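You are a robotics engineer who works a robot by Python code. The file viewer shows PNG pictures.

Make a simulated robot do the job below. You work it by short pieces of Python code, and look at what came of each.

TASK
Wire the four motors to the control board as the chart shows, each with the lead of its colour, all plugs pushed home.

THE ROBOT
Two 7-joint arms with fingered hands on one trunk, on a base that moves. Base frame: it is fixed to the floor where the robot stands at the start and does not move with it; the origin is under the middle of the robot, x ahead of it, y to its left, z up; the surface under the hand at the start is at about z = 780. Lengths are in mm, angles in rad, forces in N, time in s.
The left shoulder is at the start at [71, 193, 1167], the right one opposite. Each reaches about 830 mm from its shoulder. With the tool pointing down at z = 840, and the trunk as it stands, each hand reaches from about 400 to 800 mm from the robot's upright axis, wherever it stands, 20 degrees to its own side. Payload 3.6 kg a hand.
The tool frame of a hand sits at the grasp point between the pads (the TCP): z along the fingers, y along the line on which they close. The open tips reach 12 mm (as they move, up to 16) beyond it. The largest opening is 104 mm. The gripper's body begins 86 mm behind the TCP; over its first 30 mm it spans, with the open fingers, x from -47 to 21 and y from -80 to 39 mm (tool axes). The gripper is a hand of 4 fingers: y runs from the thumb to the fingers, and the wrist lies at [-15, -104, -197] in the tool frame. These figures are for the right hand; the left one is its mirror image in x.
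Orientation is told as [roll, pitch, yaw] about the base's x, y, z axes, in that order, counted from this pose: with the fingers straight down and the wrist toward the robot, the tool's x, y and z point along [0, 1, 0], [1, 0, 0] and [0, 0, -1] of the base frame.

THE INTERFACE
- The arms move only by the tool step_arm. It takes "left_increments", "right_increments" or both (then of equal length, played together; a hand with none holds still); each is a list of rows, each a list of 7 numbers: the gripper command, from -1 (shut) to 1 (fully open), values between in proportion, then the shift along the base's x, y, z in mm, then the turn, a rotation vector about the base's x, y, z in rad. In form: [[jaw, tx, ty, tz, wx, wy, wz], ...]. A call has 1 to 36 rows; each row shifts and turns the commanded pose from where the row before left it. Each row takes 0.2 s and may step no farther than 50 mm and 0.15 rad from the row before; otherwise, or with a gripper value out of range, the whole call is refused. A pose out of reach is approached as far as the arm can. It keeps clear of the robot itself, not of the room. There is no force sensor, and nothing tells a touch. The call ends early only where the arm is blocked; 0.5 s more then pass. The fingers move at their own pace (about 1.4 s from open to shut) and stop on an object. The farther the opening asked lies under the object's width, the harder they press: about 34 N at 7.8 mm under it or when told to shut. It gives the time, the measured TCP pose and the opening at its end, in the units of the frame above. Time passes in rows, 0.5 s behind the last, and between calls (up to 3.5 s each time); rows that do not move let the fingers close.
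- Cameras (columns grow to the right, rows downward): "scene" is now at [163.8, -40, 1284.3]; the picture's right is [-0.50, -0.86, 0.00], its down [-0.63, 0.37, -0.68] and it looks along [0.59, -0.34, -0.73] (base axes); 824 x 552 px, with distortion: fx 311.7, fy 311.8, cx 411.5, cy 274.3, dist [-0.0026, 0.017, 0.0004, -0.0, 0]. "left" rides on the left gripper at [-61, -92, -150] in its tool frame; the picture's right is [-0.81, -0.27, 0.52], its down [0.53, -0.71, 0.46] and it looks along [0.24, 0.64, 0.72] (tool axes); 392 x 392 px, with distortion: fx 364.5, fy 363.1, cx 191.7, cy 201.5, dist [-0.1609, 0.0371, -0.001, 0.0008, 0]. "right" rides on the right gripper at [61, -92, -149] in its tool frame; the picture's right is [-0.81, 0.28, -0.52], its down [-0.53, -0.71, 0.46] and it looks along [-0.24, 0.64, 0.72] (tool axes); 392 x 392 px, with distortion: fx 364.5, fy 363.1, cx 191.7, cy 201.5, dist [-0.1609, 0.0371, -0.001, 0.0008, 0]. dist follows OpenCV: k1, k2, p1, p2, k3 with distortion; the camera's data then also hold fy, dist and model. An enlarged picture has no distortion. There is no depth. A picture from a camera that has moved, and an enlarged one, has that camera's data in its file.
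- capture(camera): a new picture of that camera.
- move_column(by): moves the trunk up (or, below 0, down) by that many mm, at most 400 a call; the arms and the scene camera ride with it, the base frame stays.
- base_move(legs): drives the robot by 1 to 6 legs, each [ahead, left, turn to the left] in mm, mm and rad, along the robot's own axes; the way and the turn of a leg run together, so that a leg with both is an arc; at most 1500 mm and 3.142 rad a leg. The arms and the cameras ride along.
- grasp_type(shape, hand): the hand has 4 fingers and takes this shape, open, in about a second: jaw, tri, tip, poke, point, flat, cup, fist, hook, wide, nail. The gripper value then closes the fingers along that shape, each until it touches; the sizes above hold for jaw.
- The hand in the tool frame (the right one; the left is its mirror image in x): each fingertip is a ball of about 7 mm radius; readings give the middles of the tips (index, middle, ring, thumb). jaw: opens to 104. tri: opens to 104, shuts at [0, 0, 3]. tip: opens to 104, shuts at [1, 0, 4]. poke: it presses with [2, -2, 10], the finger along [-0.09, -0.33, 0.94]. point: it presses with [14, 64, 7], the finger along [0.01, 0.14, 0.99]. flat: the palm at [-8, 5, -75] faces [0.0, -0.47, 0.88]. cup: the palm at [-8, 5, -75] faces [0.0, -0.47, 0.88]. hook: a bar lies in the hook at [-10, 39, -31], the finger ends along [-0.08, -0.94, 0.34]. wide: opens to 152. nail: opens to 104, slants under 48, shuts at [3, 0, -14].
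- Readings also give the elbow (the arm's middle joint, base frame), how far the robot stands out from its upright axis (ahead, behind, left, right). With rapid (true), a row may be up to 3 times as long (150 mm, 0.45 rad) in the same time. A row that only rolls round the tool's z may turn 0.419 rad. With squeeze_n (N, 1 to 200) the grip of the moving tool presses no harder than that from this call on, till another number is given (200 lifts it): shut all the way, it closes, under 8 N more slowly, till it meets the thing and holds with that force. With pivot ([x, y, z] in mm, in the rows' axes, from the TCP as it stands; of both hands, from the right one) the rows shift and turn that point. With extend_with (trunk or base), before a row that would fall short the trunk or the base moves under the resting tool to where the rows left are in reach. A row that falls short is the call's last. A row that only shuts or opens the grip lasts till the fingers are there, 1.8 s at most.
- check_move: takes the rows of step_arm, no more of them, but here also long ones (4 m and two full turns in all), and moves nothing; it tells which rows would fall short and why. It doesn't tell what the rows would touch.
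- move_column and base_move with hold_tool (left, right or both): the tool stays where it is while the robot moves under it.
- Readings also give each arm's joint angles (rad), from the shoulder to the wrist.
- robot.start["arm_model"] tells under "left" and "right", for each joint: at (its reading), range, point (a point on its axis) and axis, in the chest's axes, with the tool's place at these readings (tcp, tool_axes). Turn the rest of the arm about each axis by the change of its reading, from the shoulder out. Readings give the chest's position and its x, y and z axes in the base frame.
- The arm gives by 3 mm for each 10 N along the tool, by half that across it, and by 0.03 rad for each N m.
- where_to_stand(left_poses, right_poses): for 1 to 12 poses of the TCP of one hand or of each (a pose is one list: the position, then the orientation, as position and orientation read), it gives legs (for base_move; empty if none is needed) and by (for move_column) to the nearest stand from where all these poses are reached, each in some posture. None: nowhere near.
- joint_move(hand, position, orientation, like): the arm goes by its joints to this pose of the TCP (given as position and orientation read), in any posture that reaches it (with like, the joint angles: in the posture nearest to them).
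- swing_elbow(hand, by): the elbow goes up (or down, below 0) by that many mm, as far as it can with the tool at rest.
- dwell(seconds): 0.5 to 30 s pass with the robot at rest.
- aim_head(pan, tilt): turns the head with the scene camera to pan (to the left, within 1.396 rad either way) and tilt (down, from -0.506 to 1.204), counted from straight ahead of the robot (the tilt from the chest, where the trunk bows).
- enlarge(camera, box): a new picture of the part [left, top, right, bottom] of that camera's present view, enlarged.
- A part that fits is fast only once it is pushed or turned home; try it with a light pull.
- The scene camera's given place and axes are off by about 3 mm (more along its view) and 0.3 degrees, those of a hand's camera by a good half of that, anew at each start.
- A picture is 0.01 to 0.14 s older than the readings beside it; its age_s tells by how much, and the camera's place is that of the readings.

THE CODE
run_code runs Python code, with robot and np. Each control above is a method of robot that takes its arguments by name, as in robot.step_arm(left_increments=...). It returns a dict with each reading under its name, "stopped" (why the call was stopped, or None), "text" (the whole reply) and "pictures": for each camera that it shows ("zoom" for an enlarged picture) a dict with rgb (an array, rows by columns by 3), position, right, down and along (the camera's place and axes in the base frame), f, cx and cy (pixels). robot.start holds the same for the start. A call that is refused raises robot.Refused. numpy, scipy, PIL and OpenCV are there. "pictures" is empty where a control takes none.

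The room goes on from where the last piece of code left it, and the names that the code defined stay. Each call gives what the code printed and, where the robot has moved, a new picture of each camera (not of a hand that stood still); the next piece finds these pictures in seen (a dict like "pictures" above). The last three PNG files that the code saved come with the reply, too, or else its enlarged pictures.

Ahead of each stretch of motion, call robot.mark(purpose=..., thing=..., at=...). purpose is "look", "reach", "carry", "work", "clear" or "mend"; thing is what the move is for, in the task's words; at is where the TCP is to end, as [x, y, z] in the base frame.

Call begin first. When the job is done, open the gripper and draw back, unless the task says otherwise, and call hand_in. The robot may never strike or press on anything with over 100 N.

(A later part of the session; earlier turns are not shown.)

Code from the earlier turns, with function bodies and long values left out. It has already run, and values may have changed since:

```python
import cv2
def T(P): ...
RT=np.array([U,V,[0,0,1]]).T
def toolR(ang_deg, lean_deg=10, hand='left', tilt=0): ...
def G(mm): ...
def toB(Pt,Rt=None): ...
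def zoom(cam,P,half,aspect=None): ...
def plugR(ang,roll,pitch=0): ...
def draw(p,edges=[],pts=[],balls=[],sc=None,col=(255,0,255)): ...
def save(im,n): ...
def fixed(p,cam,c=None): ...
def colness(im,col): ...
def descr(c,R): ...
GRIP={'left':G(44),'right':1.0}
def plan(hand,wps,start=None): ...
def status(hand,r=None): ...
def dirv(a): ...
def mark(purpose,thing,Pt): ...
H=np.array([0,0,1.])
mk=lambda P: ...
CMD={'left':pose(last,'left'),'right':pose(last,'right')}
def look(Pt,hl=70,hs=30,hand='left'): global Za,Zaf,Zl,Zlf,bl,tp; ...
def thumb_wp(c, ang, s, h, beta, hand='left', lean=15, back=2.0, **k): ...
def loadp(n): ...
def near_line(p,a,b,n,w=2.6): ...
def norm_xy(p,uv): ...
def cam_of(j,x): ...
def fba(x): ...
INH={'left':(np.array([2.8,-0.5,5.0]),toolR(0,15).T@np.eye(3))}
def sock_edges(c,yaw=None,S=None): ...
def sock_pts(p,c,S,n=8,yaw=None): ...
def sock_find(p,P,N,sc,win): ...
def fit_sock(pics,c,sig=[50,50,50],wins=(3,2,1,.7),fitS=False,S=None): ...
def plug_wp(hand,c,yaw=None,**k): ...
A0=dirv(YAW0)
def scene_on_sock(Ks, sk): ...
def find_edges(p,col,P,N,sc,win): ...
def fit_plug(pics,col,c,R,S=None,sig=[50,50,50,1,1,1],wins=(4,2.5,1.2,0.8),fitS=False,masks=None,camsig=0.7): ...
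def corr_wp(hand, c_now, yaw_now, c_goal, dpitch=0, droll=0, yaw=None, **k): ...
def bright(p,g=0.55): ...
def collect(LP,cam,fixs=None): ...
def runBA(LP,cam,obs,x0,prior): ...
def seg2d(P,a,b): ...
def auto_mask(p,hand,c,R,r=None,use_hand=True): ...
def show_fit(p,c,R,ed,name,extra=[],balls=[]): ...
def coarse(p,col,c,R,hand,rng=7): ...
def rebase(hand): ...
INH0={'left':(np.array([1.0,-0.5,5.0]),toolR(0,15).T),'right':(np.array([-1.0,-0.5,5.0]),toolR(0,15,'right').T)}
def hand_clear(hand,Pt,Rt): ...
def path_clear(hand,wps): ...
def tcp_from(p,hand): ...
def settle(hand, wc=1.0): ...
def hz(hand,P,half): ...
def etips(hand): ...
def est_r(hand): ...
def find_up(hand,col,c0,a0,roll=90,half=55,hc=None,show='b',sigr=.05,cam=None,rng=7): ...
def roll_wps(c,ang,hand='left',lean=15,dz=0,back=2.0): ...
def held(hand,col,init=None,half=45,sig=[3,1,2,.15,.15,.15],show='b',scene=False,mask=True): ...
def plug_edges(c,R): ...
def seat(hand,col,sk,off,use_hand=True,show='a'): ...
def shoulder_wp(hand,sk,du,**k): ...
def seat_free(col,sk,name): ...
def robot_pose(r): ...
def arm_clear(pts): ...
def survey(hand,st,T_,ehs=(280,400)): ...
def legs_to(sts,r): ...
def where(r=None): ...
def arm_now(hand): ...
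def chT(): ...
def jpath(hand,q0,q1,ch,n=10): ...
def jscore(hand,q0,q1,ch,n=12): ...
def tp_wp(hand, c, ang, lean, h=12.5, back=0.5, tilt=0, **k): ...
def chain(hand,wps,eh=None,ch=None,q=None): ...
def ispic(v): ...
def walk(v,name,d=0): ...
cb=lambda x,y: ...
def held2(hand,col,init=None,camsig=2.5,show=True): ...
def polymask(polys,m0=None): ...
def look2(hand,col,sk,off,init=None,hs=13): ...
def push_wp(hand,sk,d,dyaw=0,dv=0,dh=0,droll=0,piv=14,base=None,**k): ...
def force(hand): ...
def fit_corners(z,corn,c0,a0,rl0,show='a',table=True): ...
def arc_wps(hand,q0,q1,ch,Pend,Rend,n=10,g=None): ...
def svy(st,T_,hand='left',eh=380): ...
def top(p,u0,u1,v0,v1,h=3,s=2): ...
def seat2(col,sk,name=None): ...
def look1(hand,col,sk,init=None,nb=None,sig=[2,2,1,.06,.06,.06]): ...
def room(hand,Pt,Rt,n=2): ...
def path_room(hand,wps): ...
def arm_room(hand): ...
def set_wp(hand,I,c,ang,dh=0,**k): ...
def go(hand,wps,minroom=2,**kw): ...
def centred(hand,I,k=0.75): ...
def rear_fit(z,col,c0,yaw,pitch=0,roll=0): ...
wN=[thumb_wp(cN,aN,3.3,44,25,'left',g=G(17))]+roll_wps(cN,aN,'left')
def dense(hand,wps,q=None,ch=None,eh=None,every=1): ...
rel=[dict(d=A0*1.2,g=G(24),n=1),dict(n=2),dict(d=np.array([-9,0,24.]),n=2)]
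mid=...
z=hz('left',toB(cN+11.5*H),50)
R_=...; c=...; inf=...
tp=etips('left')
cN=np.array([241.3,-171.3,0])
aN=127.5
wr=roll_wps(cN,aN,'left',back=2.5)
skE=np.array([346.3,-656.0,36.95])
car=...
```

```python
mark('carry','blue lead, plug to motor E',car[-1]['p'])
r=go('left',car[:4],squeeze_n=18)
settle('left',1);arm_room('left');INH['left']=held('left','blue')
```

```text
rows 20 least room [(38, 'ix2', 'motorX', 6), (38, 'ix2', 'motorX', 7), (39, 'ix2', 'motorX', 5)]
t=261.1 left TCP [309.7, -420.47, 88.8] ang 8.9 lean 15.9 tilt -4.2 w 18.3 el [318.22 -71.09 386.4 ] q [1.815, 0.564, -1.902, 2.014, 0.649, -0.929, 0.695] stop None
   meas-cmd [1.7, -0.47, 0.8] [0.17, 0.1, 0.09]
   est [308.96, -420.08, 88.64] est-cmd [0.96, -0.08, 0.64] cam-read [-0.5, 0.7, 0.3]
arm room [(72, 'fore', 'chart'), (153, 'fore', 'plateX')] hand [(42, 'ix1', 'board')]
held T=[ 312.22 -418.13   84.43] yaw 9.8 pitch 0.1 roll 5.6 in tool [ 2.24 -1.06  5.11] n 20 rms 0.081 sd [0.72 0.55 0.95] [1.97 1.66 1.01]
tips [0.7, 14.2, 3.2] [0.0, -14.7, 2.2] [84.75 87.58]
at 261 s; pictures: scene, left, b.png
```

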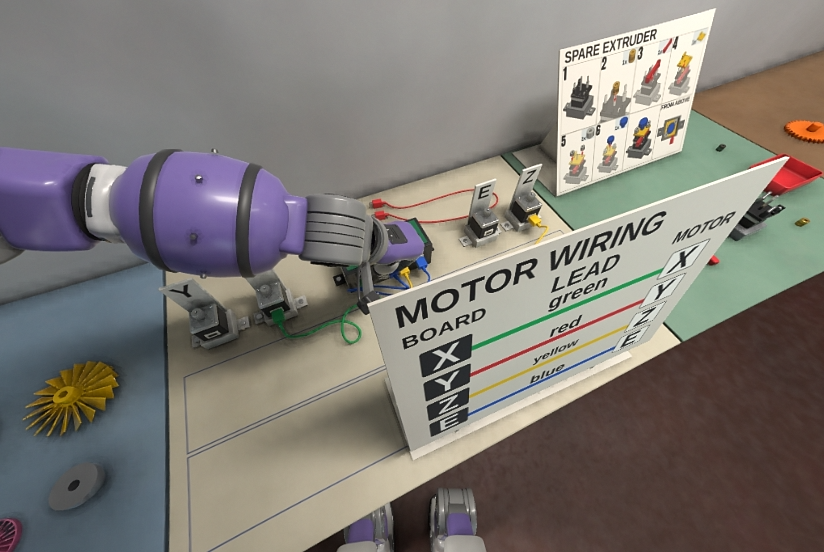

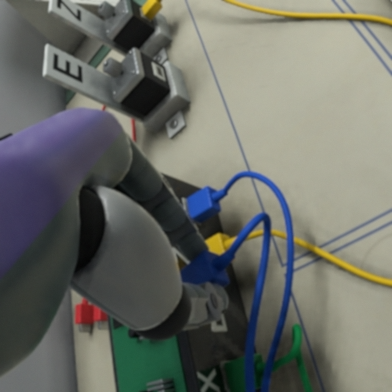

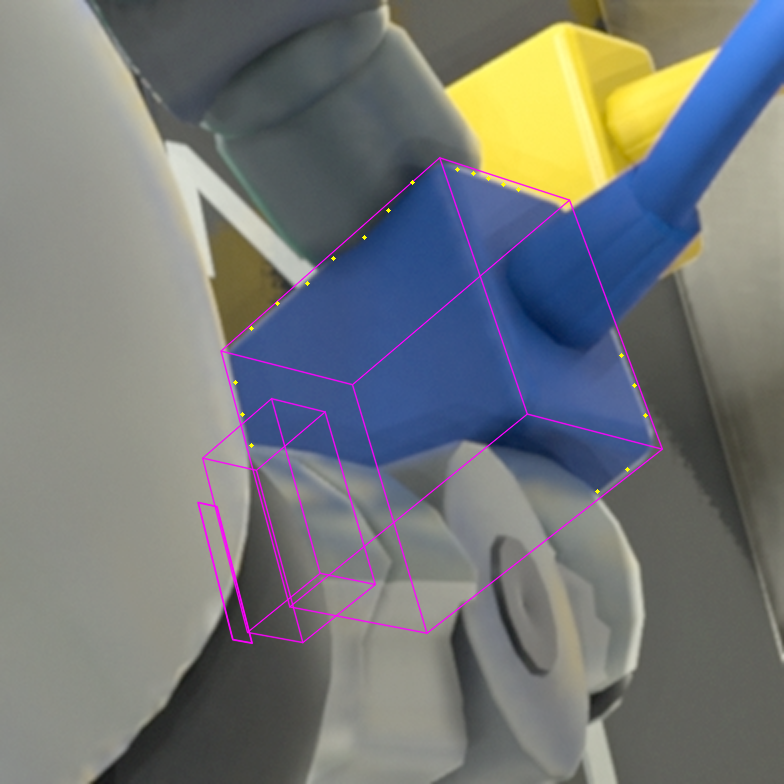

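```python
zs=zoom('scene',toB(np.array([320,-360,40.])),45);save(bright(zs,.6),'a')
p=robot.capture(camera='left')['pictures']['left']
zz=robot.enlarge(camera='left',box=[170,200,362,392])['pictures']['zoom'];save(cv2.resize(bright(zz,.6),None,fx=2,fy=2,interpolation=cv2.INTER_CUBIC),'b')
zz=hz('left',toB(skE),33);s_=T(fit_sock([zz],toB(skE+[0,0,.25]),sig=[50,50,.001],wins=(4,3,2,1,.7)));save(draw(dict(zz,rgb=bright(zz,.7)),sock_edges(toB(s_))),'c')
```

```text
sock [ 346.35 -656.29   37.2 ] S [21.  14.4] n 32 rms 0.110 sd [0.05 0.11 0.  ]
at 261 s; pictures: a.png, b.png, c.png
```

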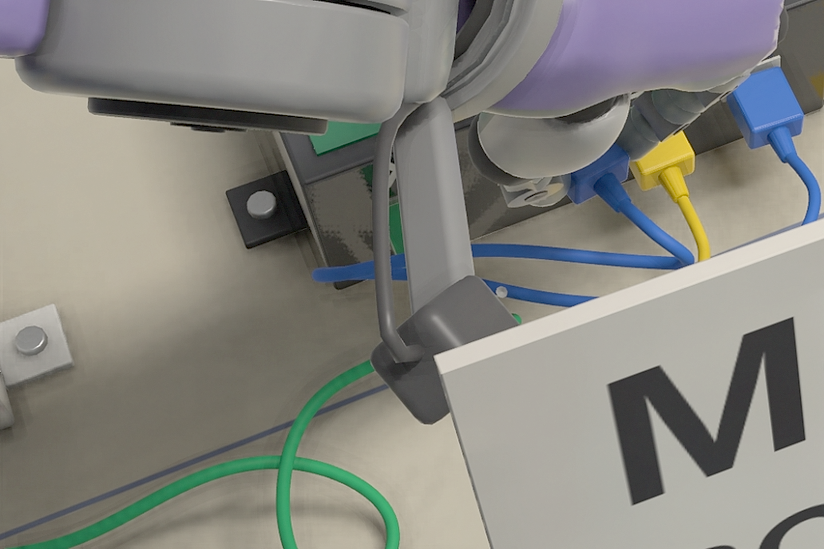

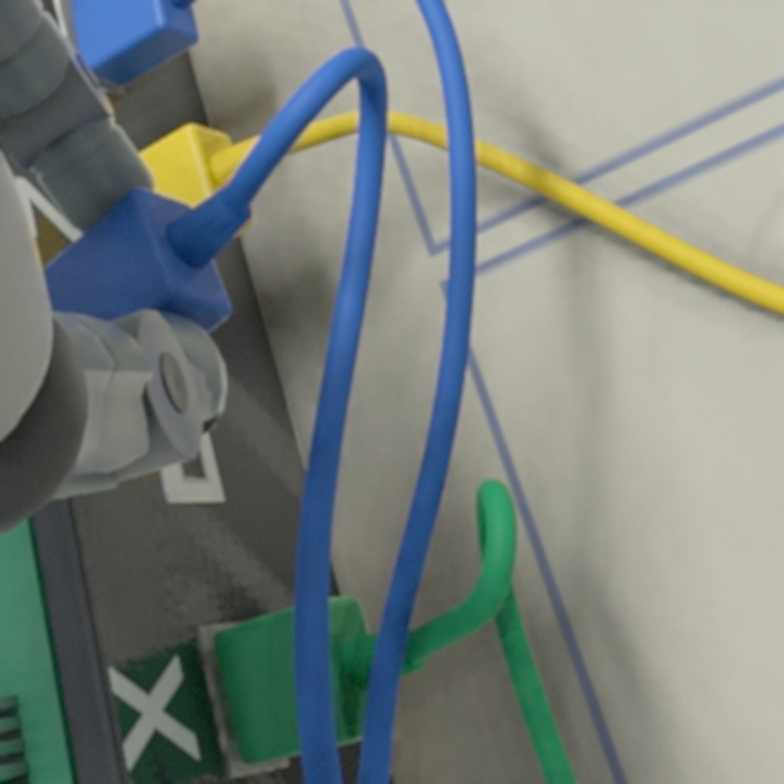

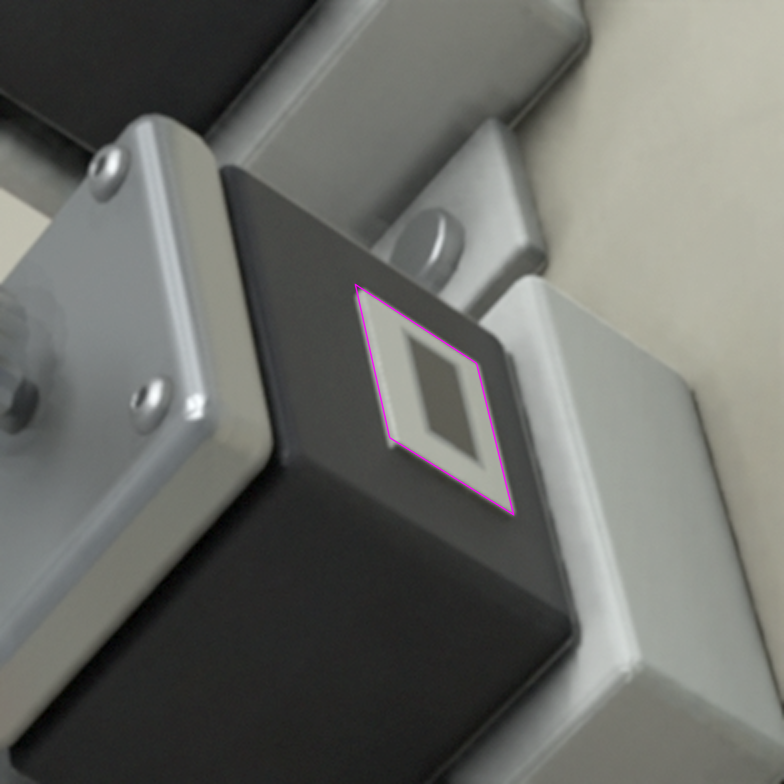

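```python
skE=np.array([346.35,-656.2,36.95])
car2=[dict(p=np.array([300,-560,78.]),R=toolR(0,17,'left',0),n=6),plug_wp('left',skE-A0*40+np.array([0,25,16]),n=4),plug_wp('left',skE-A0*35,n=3),dict(n=1)]
mark('carry','blue lead, plug to motor E',car2[-2]['p'])
r=go('left',car2,squeeze_n=18)
settle('left',1);arm_room('left');INH['left']=held('left','blue')
```

```text
rows 14 least room [(25, 'c2', 'motorE', 12), (25, 'c2', 'motorE', 13), (30, 'c2', 'motorE', 11)]
t=264.2 left TCP [307.67, -658.75, 41.7] ang -0.2 lean 15.8 tilt 1.4 w 17.3 el [ 248.62 -276.    328.3 ] q [1.627, -0.133, -1.792, 1.012, 0.939, -0.6, 0.195] stop None
   meas-cmd [-0.12, -1.95, 0.43] [0.1, 0.23, -0.34]
   est [307.3, -657.84, 41.74] est-cmd [-0.49, -1.04, 0.47] cam-read [-1.2, 0.8, 0.6]
arm room [(52, 'upper', 'chart'), (64, 'fore', 'chart')] hand [(25, 'c2', 'motorE')]
held T=[ 310.73 -657.09   36.9 ] yaw 0.7 pitch 0.4 roll 0.5 in tool [ 1.97 -0.92  5.57] n 20 rms 0.067 sd [0.6  0.77 0.92] [1.77 1.5  1.01]
tips [-1.4, 14.4, 3.0] [0.4, -15.0, 3.5] [38.87 38.08]
at 264 s; pictures: scene, left, b.png
```

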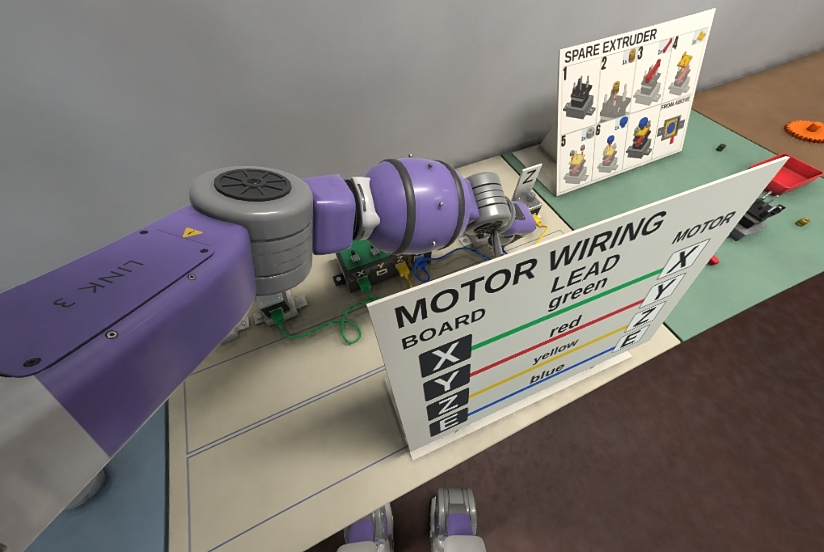

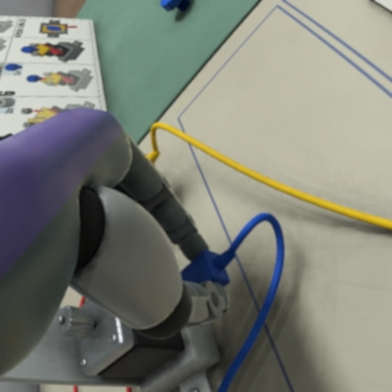

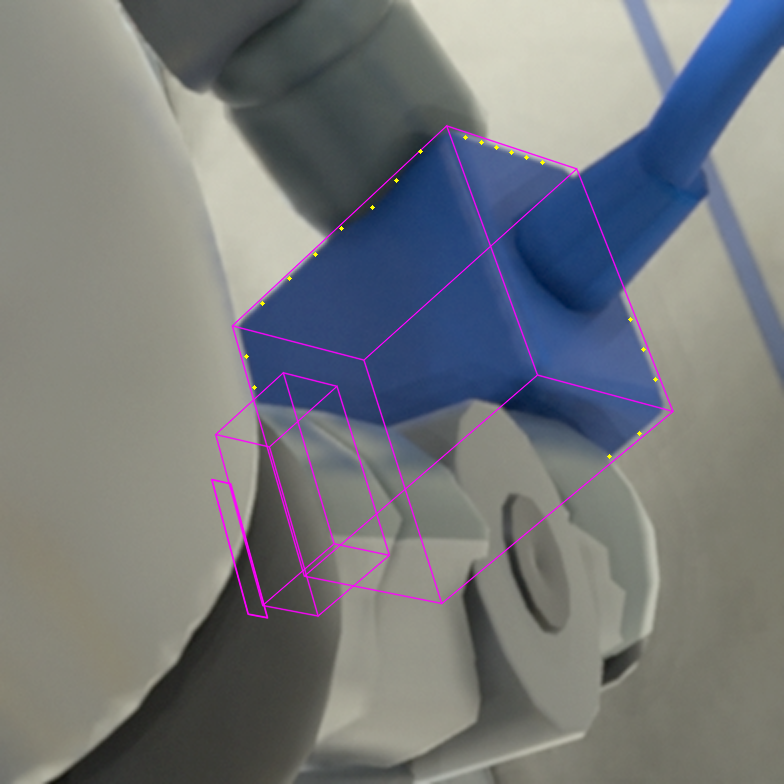

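```python
zs=zoom('scene',toB(np.array([320,-540,40.])),42);save(bright(zs,.6),'a')
```

```text
at 264 s; pictures: a.png
```

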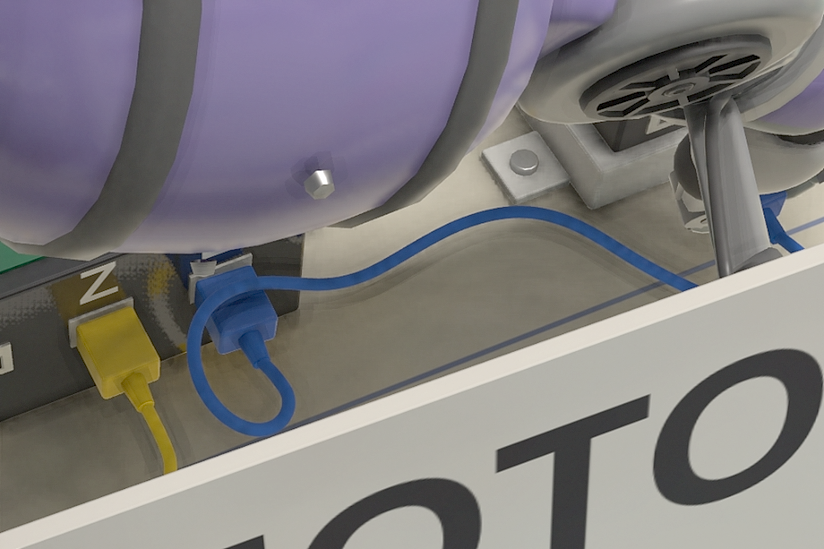

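```python
w=plug_wp('left',skE-A0*27,n=3)
mark('carry','blue lead, plug to motor E',w['p'])
r=go('left',[dict(g=G(7),n=1),w,dict(n=2)],squeeze_n=27)
settle('left',1);INH['left']=look1('left','blue',skE);cn,e=centred('left',INH['left'],0.5)
zs=fixed(zoom('scene',toB(skE-A0*15),14),'scene');save(bright(zs,.6),'c')
```

```text
rows 6 least room [(21, 'c2', 'motorE', 3), (21, 'c2', 'motorE', 4), (21, 'c2', 'motorE', 5)]
t=265.6 left TCP [315.8, -656.37, 39.9] ang -1.2 lean 16.3 tilt 1.9 w 17.3 el [ 245.73 -267.71  311.3 ] q [1.566, -0.113, -1.67, 0.995, 0.913, -0.634, 0.058] stop None
   meas-cmd [-0.08, 0.21, -1.87] [0.16, -0.02, 0.05]
   est [315.94, -656.32, 41.12] est-cmd [0.06, 0.26, -0.66] cam-read [0.3, 0.4, 1.8]
hand  T=[ 319.13 -656.11   36.25] yaw -2.6 pitch -0.5 roll 1.5 c-sk [-27.22   0.09  -0.7 ] at socket height [-27.76   0.63  -0.  ] in tool [ 1.69 -0.48  5.55] rms 0.092 [-2.7, 13.8, 3.2] [-0.3, -14.9, 2.1]
F about [0. 0. 0.]
centred [ 1.74 -0.42  5.67] [ 319.2  -656.18   36.16] [-2.57 -0.48  1.51]
at 266 s; pictures: scene, left, a.png, b.png, c.png
```

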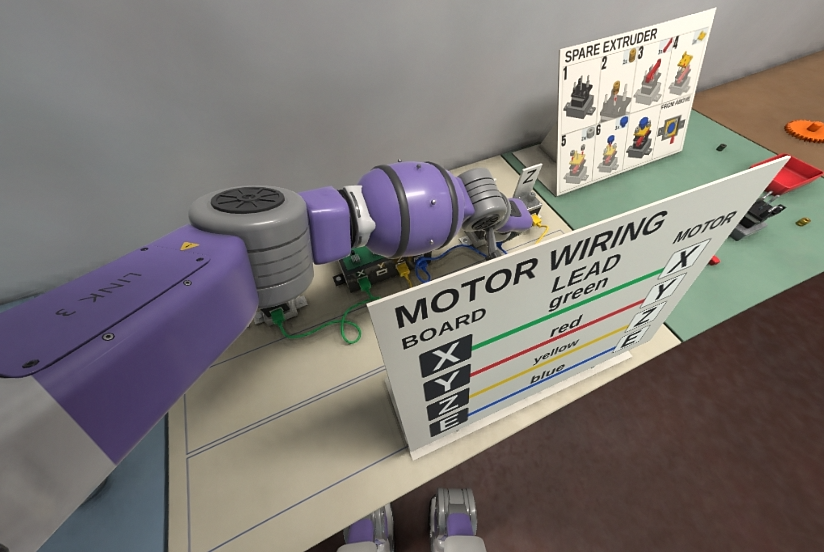

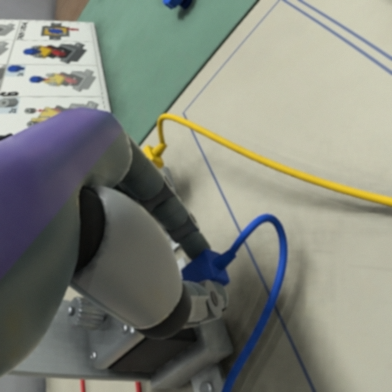

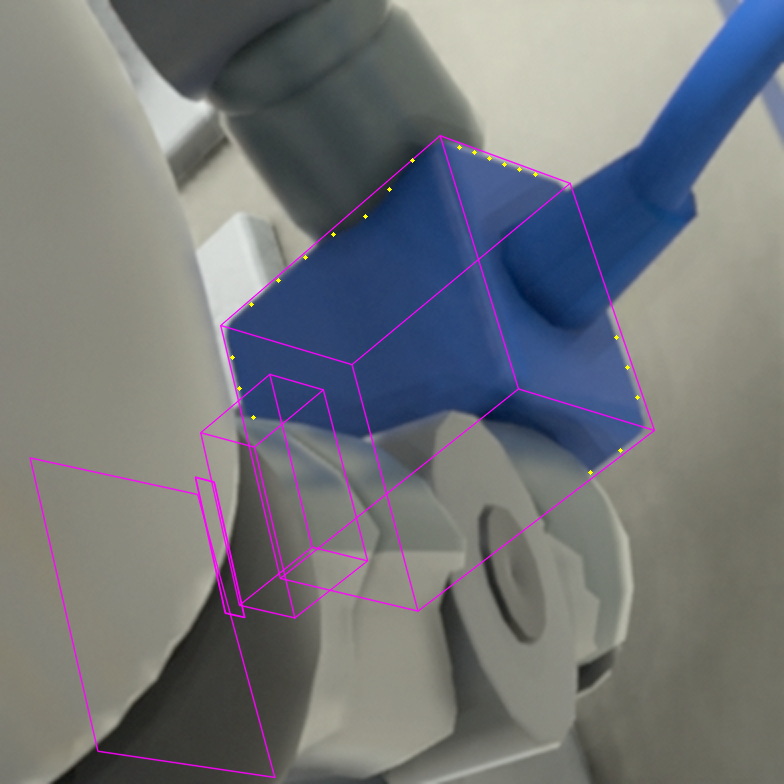

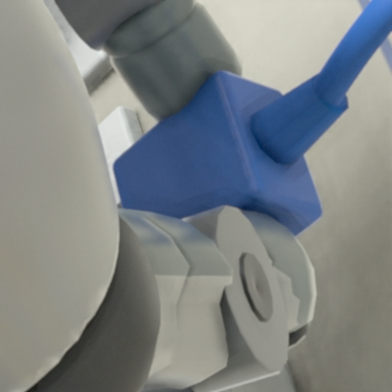

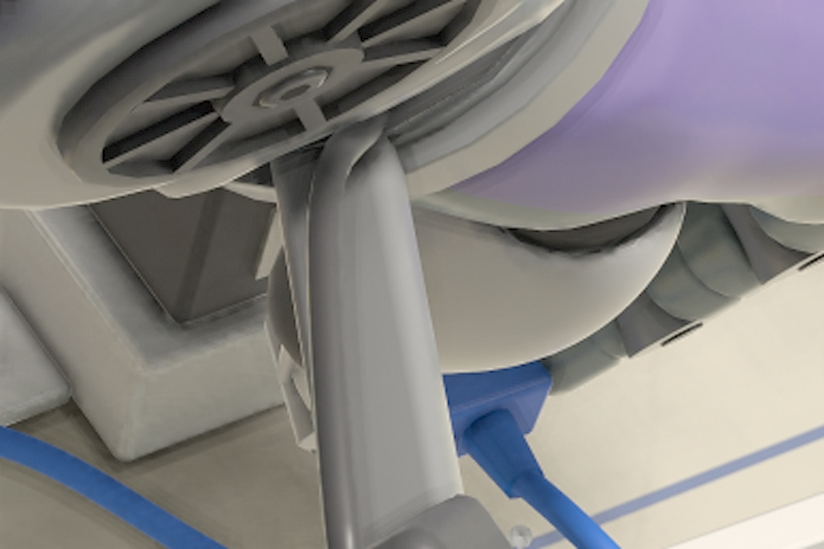

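```python
last=robot.dwell(seconds=0.5);status('left');print(last['left_fingertips'],GRIP,G(7));settle('left',1);INH['left']=look1('left','blue',skE);cn,e=centred('left',INH['left'],0.5)
```

```text
t=266.1 left TCP [315.8, -656.37, 39.9] ang -1.2 lean 16.4 tilt 1.9 w 17.3 el [ 245.73 -267.71  311.3 ] q [1.566, -0.113, -1.67, 0.995, 0.913, -0.634, 0.058] stop None
[[-2.7, 13.8, 3.2], [7.5, -2.7, -58.2], [25.3, -3.9, -65.7], [-0.3, -14.9, 2.1]] {'left': -0.8627450980392157, 'right': -0.5294117647058824} -0.8627450980392157
   est [315.98, -656.23, 40.88] est-cmd [0.04, 0.09, -0.24] cam-read [0.4, 0.4, 1.7]
hand  T=[ 319.24 -656.09   35.93] yaw -2.7 pitch -0.6 roll 1.6 c-sk [-27.11   0.11  -1.02] at socket height [-27.9    0.89   0.  ] in tool [ 1.73 -0.42  5.65] rms 0.090 [-2.7, 13.8, 3.2] [-0.3, -14.9, 2.1]
F about [0. 0. 0.]
centred [ 1.76 -0.38  5.71] [ 319.27 -656.13   35.89] [-2.67 -0.58  1.57]
at 266 s; pictures: scene, a.png, b.png
```

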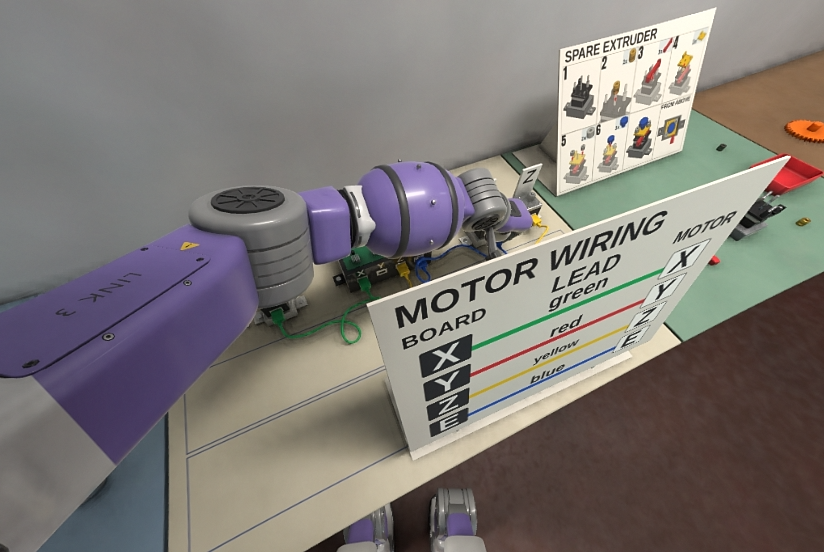

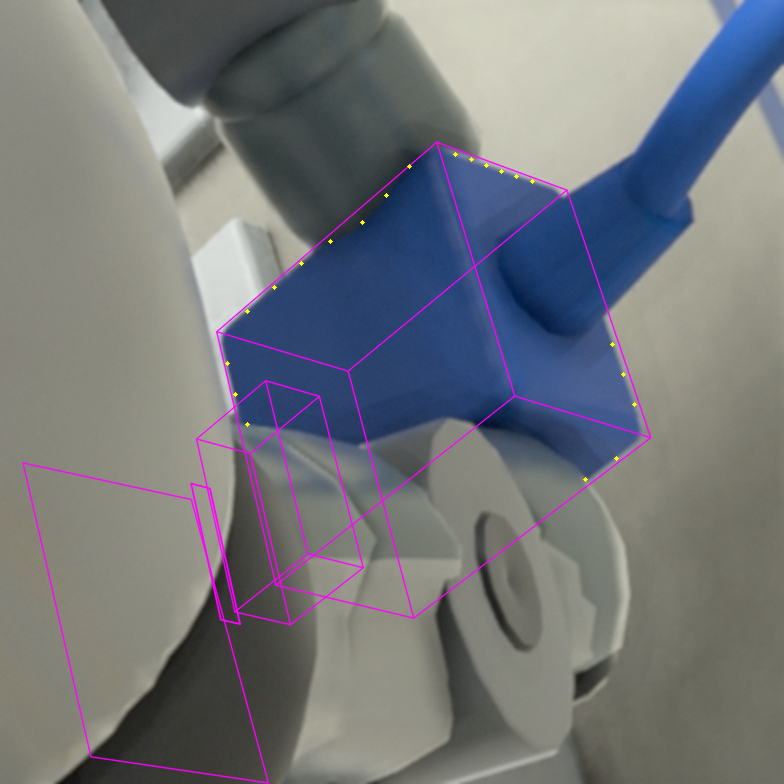

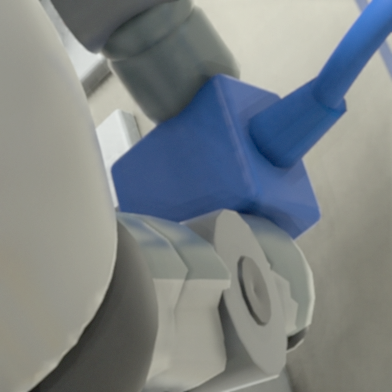

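```python
w0=corr_wp('left',cn,e[0],skE-A0*23+np.array([0,0,-0.2]),dpitch=e[1],droll=e[2],n=2)
w1=push_wp('left',skE,10,dyaw=-2,dv=0.2,dh=-0.8,base=w0,n=4)
mark('work','blue plug into motor E',w1['p'])
r=go('left',[w0,dict(n=1),w1,dict(n=1)],minroom=-5,squeeze_n=27)
settle('left',0);I=look1('left','blue',skE,sig=[2,2,1,.1,.1,.1]);cn,e=centred('left',I,0.5)
```

```text
rows 8 least room [(9, 'th1', 'motorE', 6), (9, 'th1', 'motorE', 7), (11, 'th1', 'motorE', 5)]
t=268.2 left TCP [327.38, -658.03, 41.4] ang -0.7 lean 15.4 tilt 3.4 w 15.3 el [ 243.9  -265.06  308.  ] q [1.527, -0.103, -1.585, 0.956, 0.937, -0.62, -0.047] stop None
   meas-cmd [-2.74, -2.48, 0.42] [0.09, 0.33, -0.03]
   est [327.47, -657.59, 42.26] est-cmd [-2.65, -2.05, 1.28] cam-read [0.2, 0.9, 1.7]
hand  T=[ 329.14 -658.01   36.86] yaw 4.0 pitch -1.0 roll -2.8 c-sk [-17.21  -1.81  -0.09] at socket height [-17.28  -1.74  -0.  ] in tool [0.18 0.04 5.67] rms 0.123 [-0.3, 13.2, 2.2] [-3.6, -14.0, 1.9]
F about [-16. -14.   3.]
centred [ 0.1  -0.08  5.47] [ 329.01 -657.88   37.02] [ 4.02 -0.99 -2.81]
at 268 s; pictures: scene, left, a.png, b.png
```

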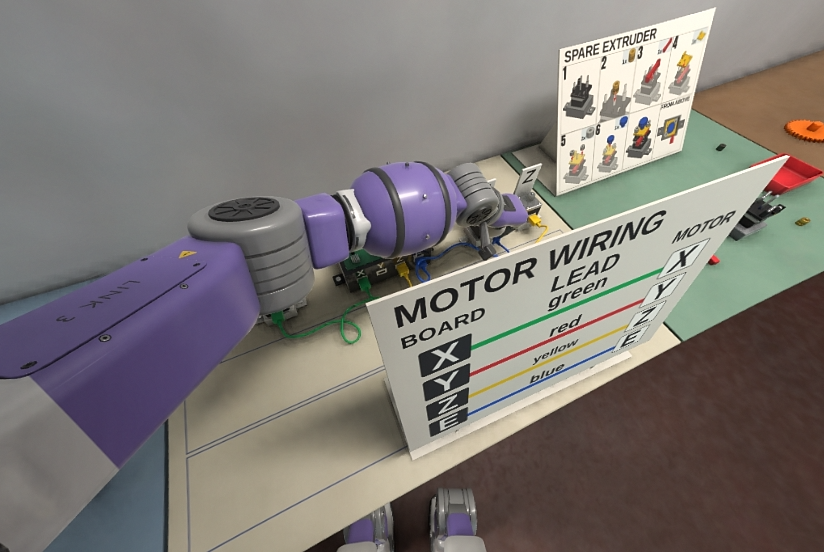

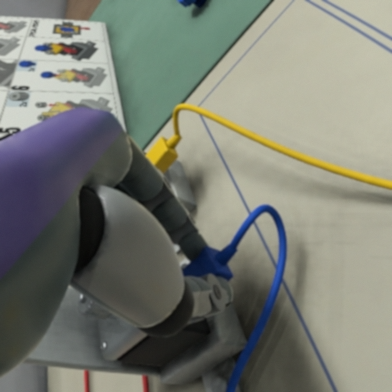

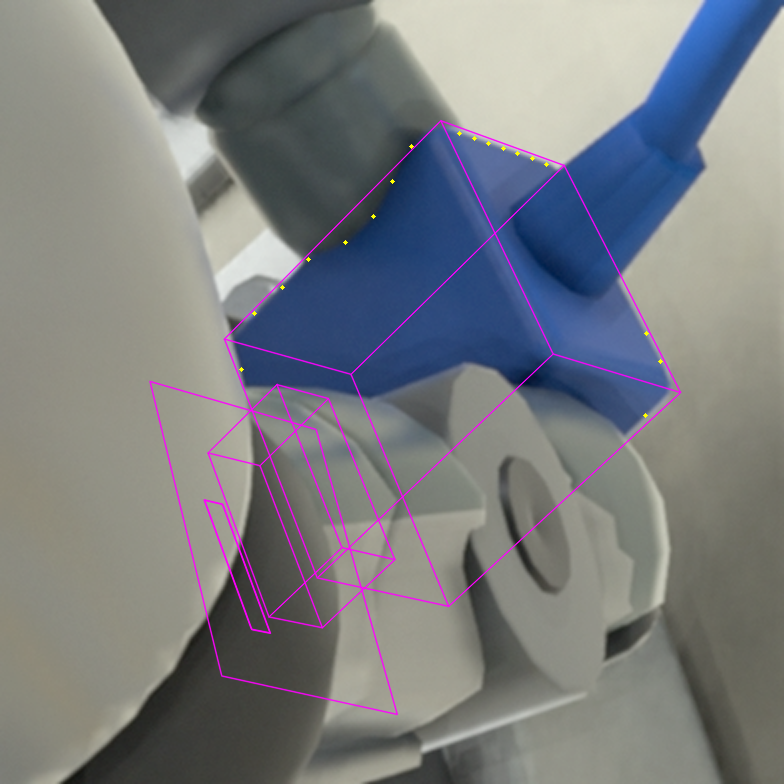

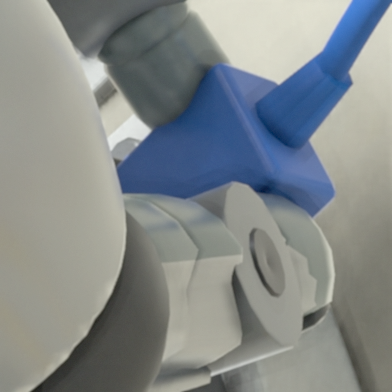

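```python
w0=push_wp('left',skE,0,dyaw=-2.5,dv=2.0,dh=0,droll=2,n=2)
w1=push_wp('left',skE,5,dyaw=-1,dv=0.2,dh=-0.6,base=w0,n=4)
mark('work','blue plug into motor E',w1['p'])
r=go('left',[w0,w1,dict(n=1)],minroom=-5,squeeze_n=27)
settle('left',0);I=look1('left','blue',skE,init=I,sig=[2,2,1,.1,.1,.1]);cn,e=centred('left',I,0.5)
```

```text
rows 7 least room [(3, 'th1', 'motorE', 5), (3, 'th1', 'motorE', 6), (4, 'th1', 'motorE', 4)]
t=270.0 left TCP [328.81, -656.0, 41.6] ang -4.8 lean 15.5 tilt 1.6 w 14.6 el [ 241.67 -270.76  307.8 ] q [1.539, -0.12, -1.583, 0.902, 1.066, -0.627, -0.222] stop None
   meas-cmd [-6.37, -2.6, 1.2] [-0.06, 0.24, -0.12]
   est [328.78, -655.87, 41.55] est-cmd [-6.41, -2.47, 1.15] cam-read [-0.1, 0.3, -0.1]
hand  T=[ 329.87 -656.18   36.34] yaw 0.9 pitch -3.0 roll -2.2 c-sk [-16.48   0.02  -0.61] at socket height [-16.9    0.51  -0.  ] in tool [-0.32  0.05  5.33] rms 0.119 [-0.8, 13.6, 3.3] [-3.0, -12.8, 1.4]
F about [-40. -17.  -1.]
centred [-0.14  0.33  5.79] [ 330.14 -656.49   35.95] [ 0.93 -2.96 -2.18]
at 270 s; pictures: scene, left, a.png, b.png
```

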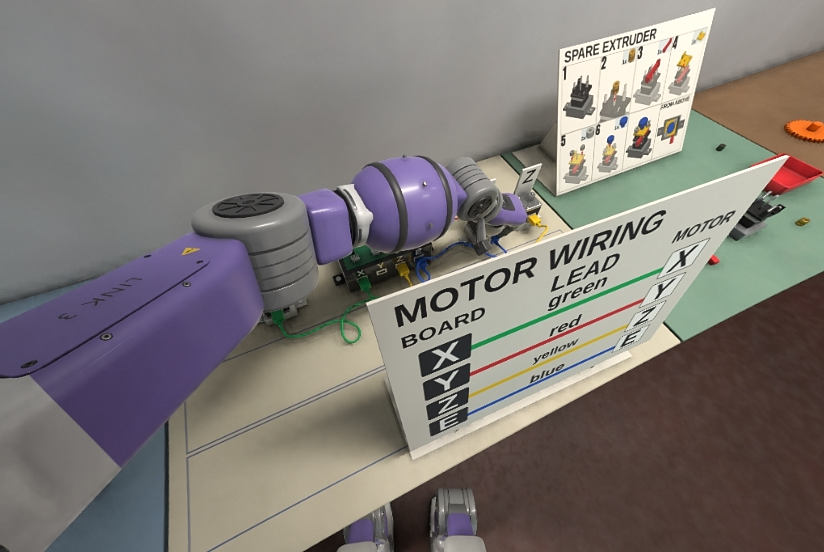

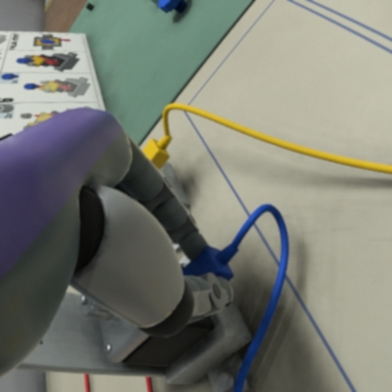

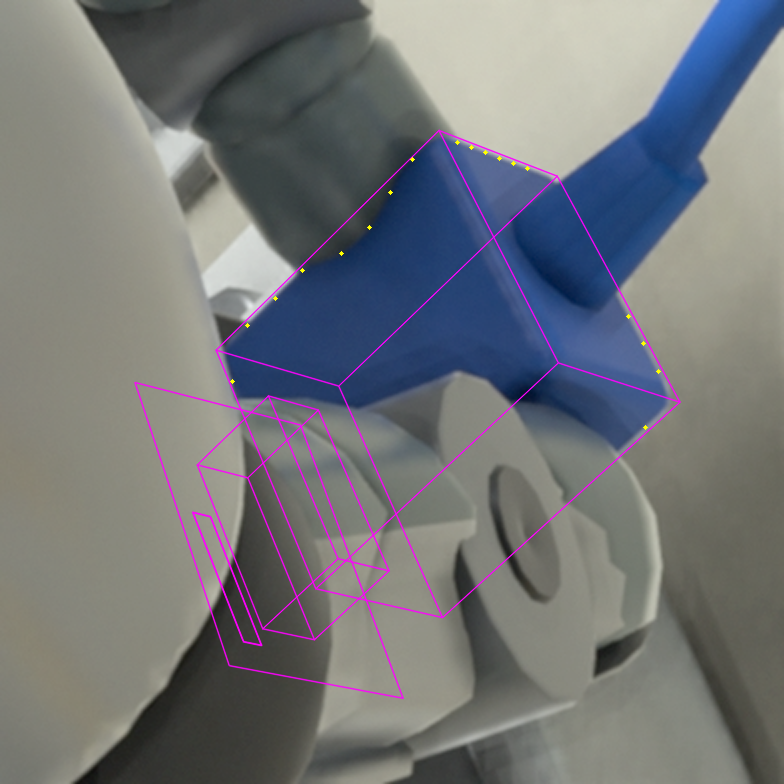

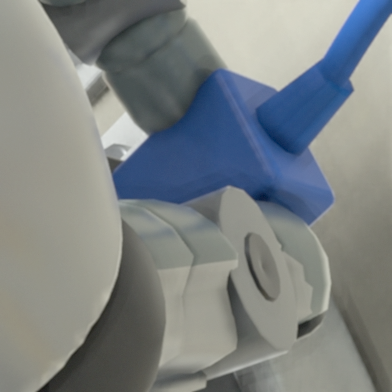

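```python
w1=push_wp('left',skE,2,dyaw=-1.5,dv=0.8,dh=0.9,droll=1.5,n=4)
mark('work','blue plug into motor E',w1['p'])
r=go('left',[w1,dict(n=1)],minroom=-5,squeeze_n=27)
settle('left',0);I=look1('left','blue',skE,init=I,sig=[3,2,1,.1,.1,.1]);cn,e=centred('left',I,0.5)
```

```text
rows 5 least room [(1, 'th1', 'motorE', 2), (1, 'th1', 'motorE', 3), (1, 'th1', 'motorE', 4)]
t=271.1 left TCP [330.19, -655.59, 41.9] ang -6.5 lean 15.2 tilt 0.5 w 14.5 el [ 240.97 -272.12  309.9 ] q [1.548, -0.138, -1.574, 0.864, 1.131, -0.646, -0.307] stop None
   meas-cmd [-7.06, -2.8, 0.53] [-0.38, 0.45, 0.0]
   est [330.1, -655.81, 42.75] est-cmd [-7.14, -3.02, 1.39] cam-read [-0.2, -0.4, 1.7]
hand  T=[ 330.69 -655.75   37.66] yaw -0.5 pitch -1.2 roll -0.6 c-sk [-15.66   0.45   0.71] at socket height [-15.2  -0.1  -0. ] in tool [-0.78 -0.16  5.07] rms 0.121 [-1.4, 14.0, 2.7] [-2.6, -14.2, 1.7]
F about [-45. -20.  -1.]
centred [-0.69 -0.03  5.29] [ 330.82 -655.9    37.46] [-0.51 -1.23 -0.6 ]
at 271 s; pictures: scene, a.png, b.png
```

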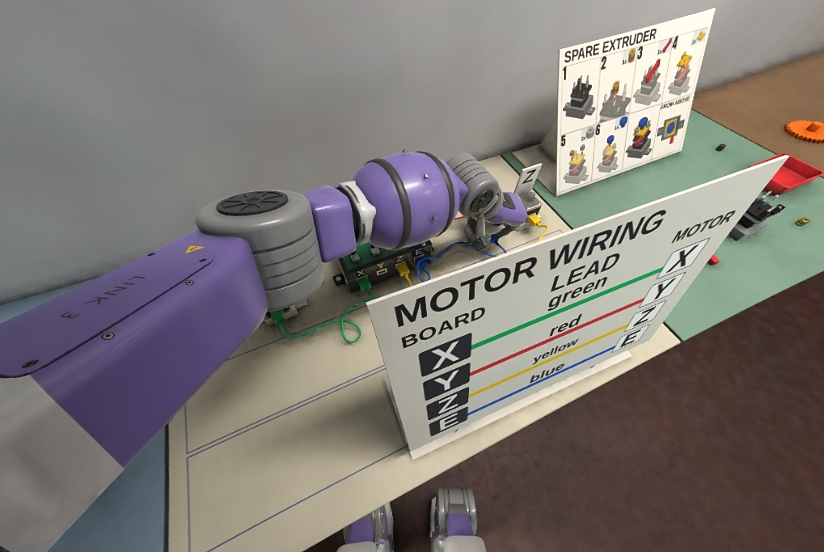

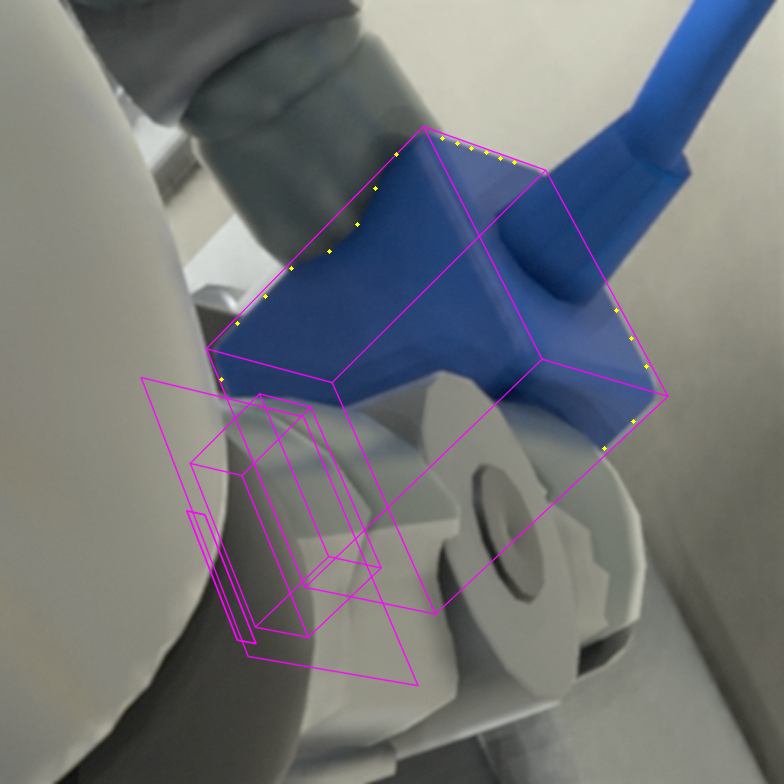

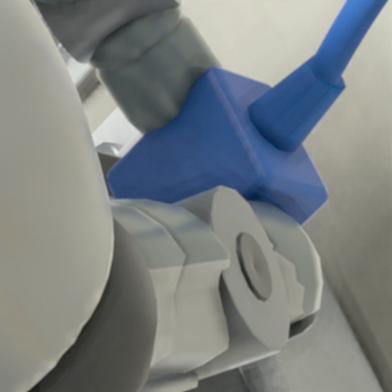

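```python
w1=push_wp('left',skE,3.2,dyaw=-0.5,dv=0.6,dh=-0.2,droll=0.3,n=4)
mark('work','blue plug into motor E',w1['p'])
r=go('left',[w1,dict(n=1)],minroom=-8,squeeze_n=27)
settle('left',0);I=look1('left','blue',skE,init=I,sig=[3,2,1,.1,.1,.1]);cn,e=centred('left',I,0.5)
```

```text
rows 5 least room [(-1, 'th1', 'motorE', 2), (-1, 'th1', 'motorE', 3), (-1, 'th1', 'motorE', 4)]
t=272.2 left TCP [333.82, -654.58, 42.7] ang -7.0 lean 15.1 tilt 0.1 w 14.5 el [ 239.99 -274.81  311.6 ] q [1.55, -0.143, -1.569, 0.845, 1.154, -0.651, -0.342] stop None
   meas-cmd [-6.66, -2.31, 1.51] [-0.32, 0.53, 0.11]
   est [334.13, -655.24, 42.46] est-cmd [-6.34, -2.96, 1.28] cam-read [0.6, -1.3, -0.5]
hand  T=[ 335.19 -655.41   37.43] yaw -2.4 pitch -0.6 roll 0.4 c-sk [-11.16   0.79   0.48] at socket height [-10.86   0.42  -0.  ] in tool [-0.28  0.02  5.14] rms 0.130 [-1.4, 14.0, 2.7] [-1.9, -12.9, 3.0]
F about [-40. -20.  -1.]
centred [-0.04  0.39  5.75] [ 335.53 -655.82   36.9 ] [-2.39 -0.64  0.35]
at 272 s; pictures: scene, left, a.png, b.png
```

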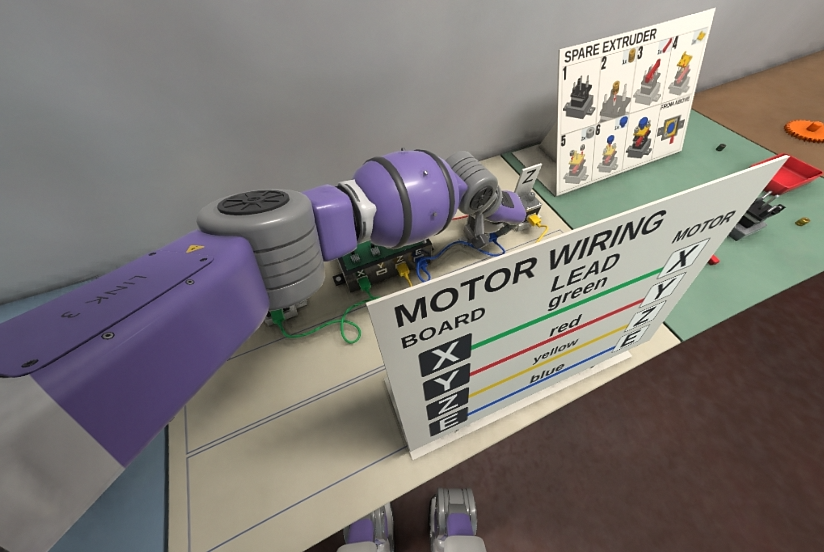

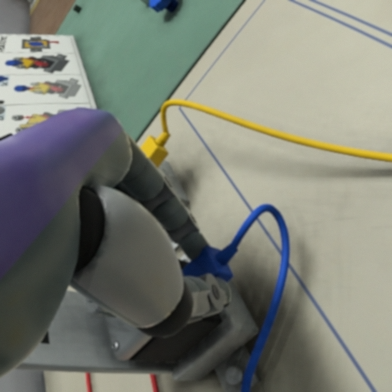

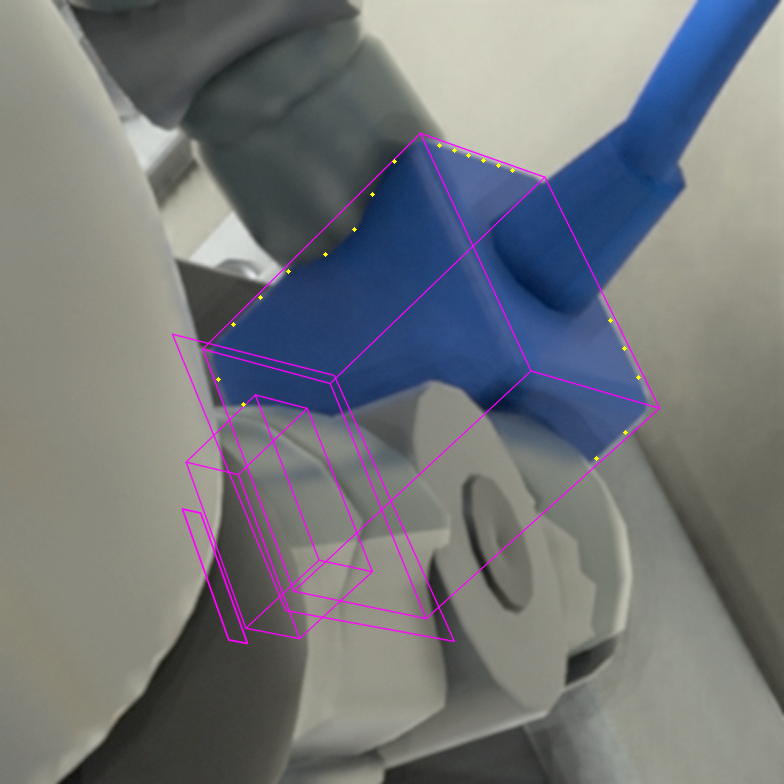

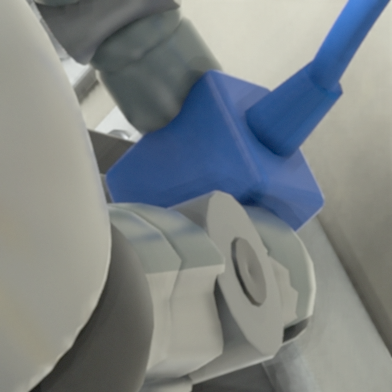

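```python
w1=push_wp('left',skE,-11,dyaw=3.5,dv=-3.2,dh=1.0,n=5)
mark('work','light pull on blue plug in motor E',w1['p'])
r=go('left',[w1,dict(n=1)],minroom=-8,squeeze_n=27)
settle('left',0);I=look1('left','blue',skE,init=I,sig=[3,2,1,.1,.1,.1]);cn,e=centred('left',I,0.5)
```

```text
rows 6 least room [(0, 'th1', 'motorE', 0), (2, 'th1', 'motorE', 1), (4, 'th1', 'motorE', 2)]
t=273.8 left TCP [330.31, -654.67, 41.6] ang -3.5 lean 15.5 tilt -0.1 w 14.1 el [ 242.34 -275.32  310.7 ] q [1.548, -0.138, -1.59, 0.894, 1.033, -0.667, -0.164] stop None
   meas-cmd [1.08, 0.21, -0.59] [-0.21, 0.1, 0.21]
   est [330.29, -654.31, 41.84] est-cmd [1.06, 0.58, -0.34] cam-read [-0.0, 0.7, 0.5]
hand  T=[ 334.4  -654.6    37.32] yaw -4.7 pitch -1.9 roll 2.5 c-sk [-11.95   1.6    0.37] at socket height [-11.69   1.33  -0.  ] in tool [2.76 0.05 5.46] rms 0.114 [-1.2, 14.1, 3.2] [2.6, -14.8, 2.6]
F about [ 7.  4. -0.]
centred [ 2.69 -0.05  5.29] [ 334.29 -654.5    37.46] [-4.74 -1.92  2.53]
at 274 s; pictures: scene, left, a.png, b.png
```

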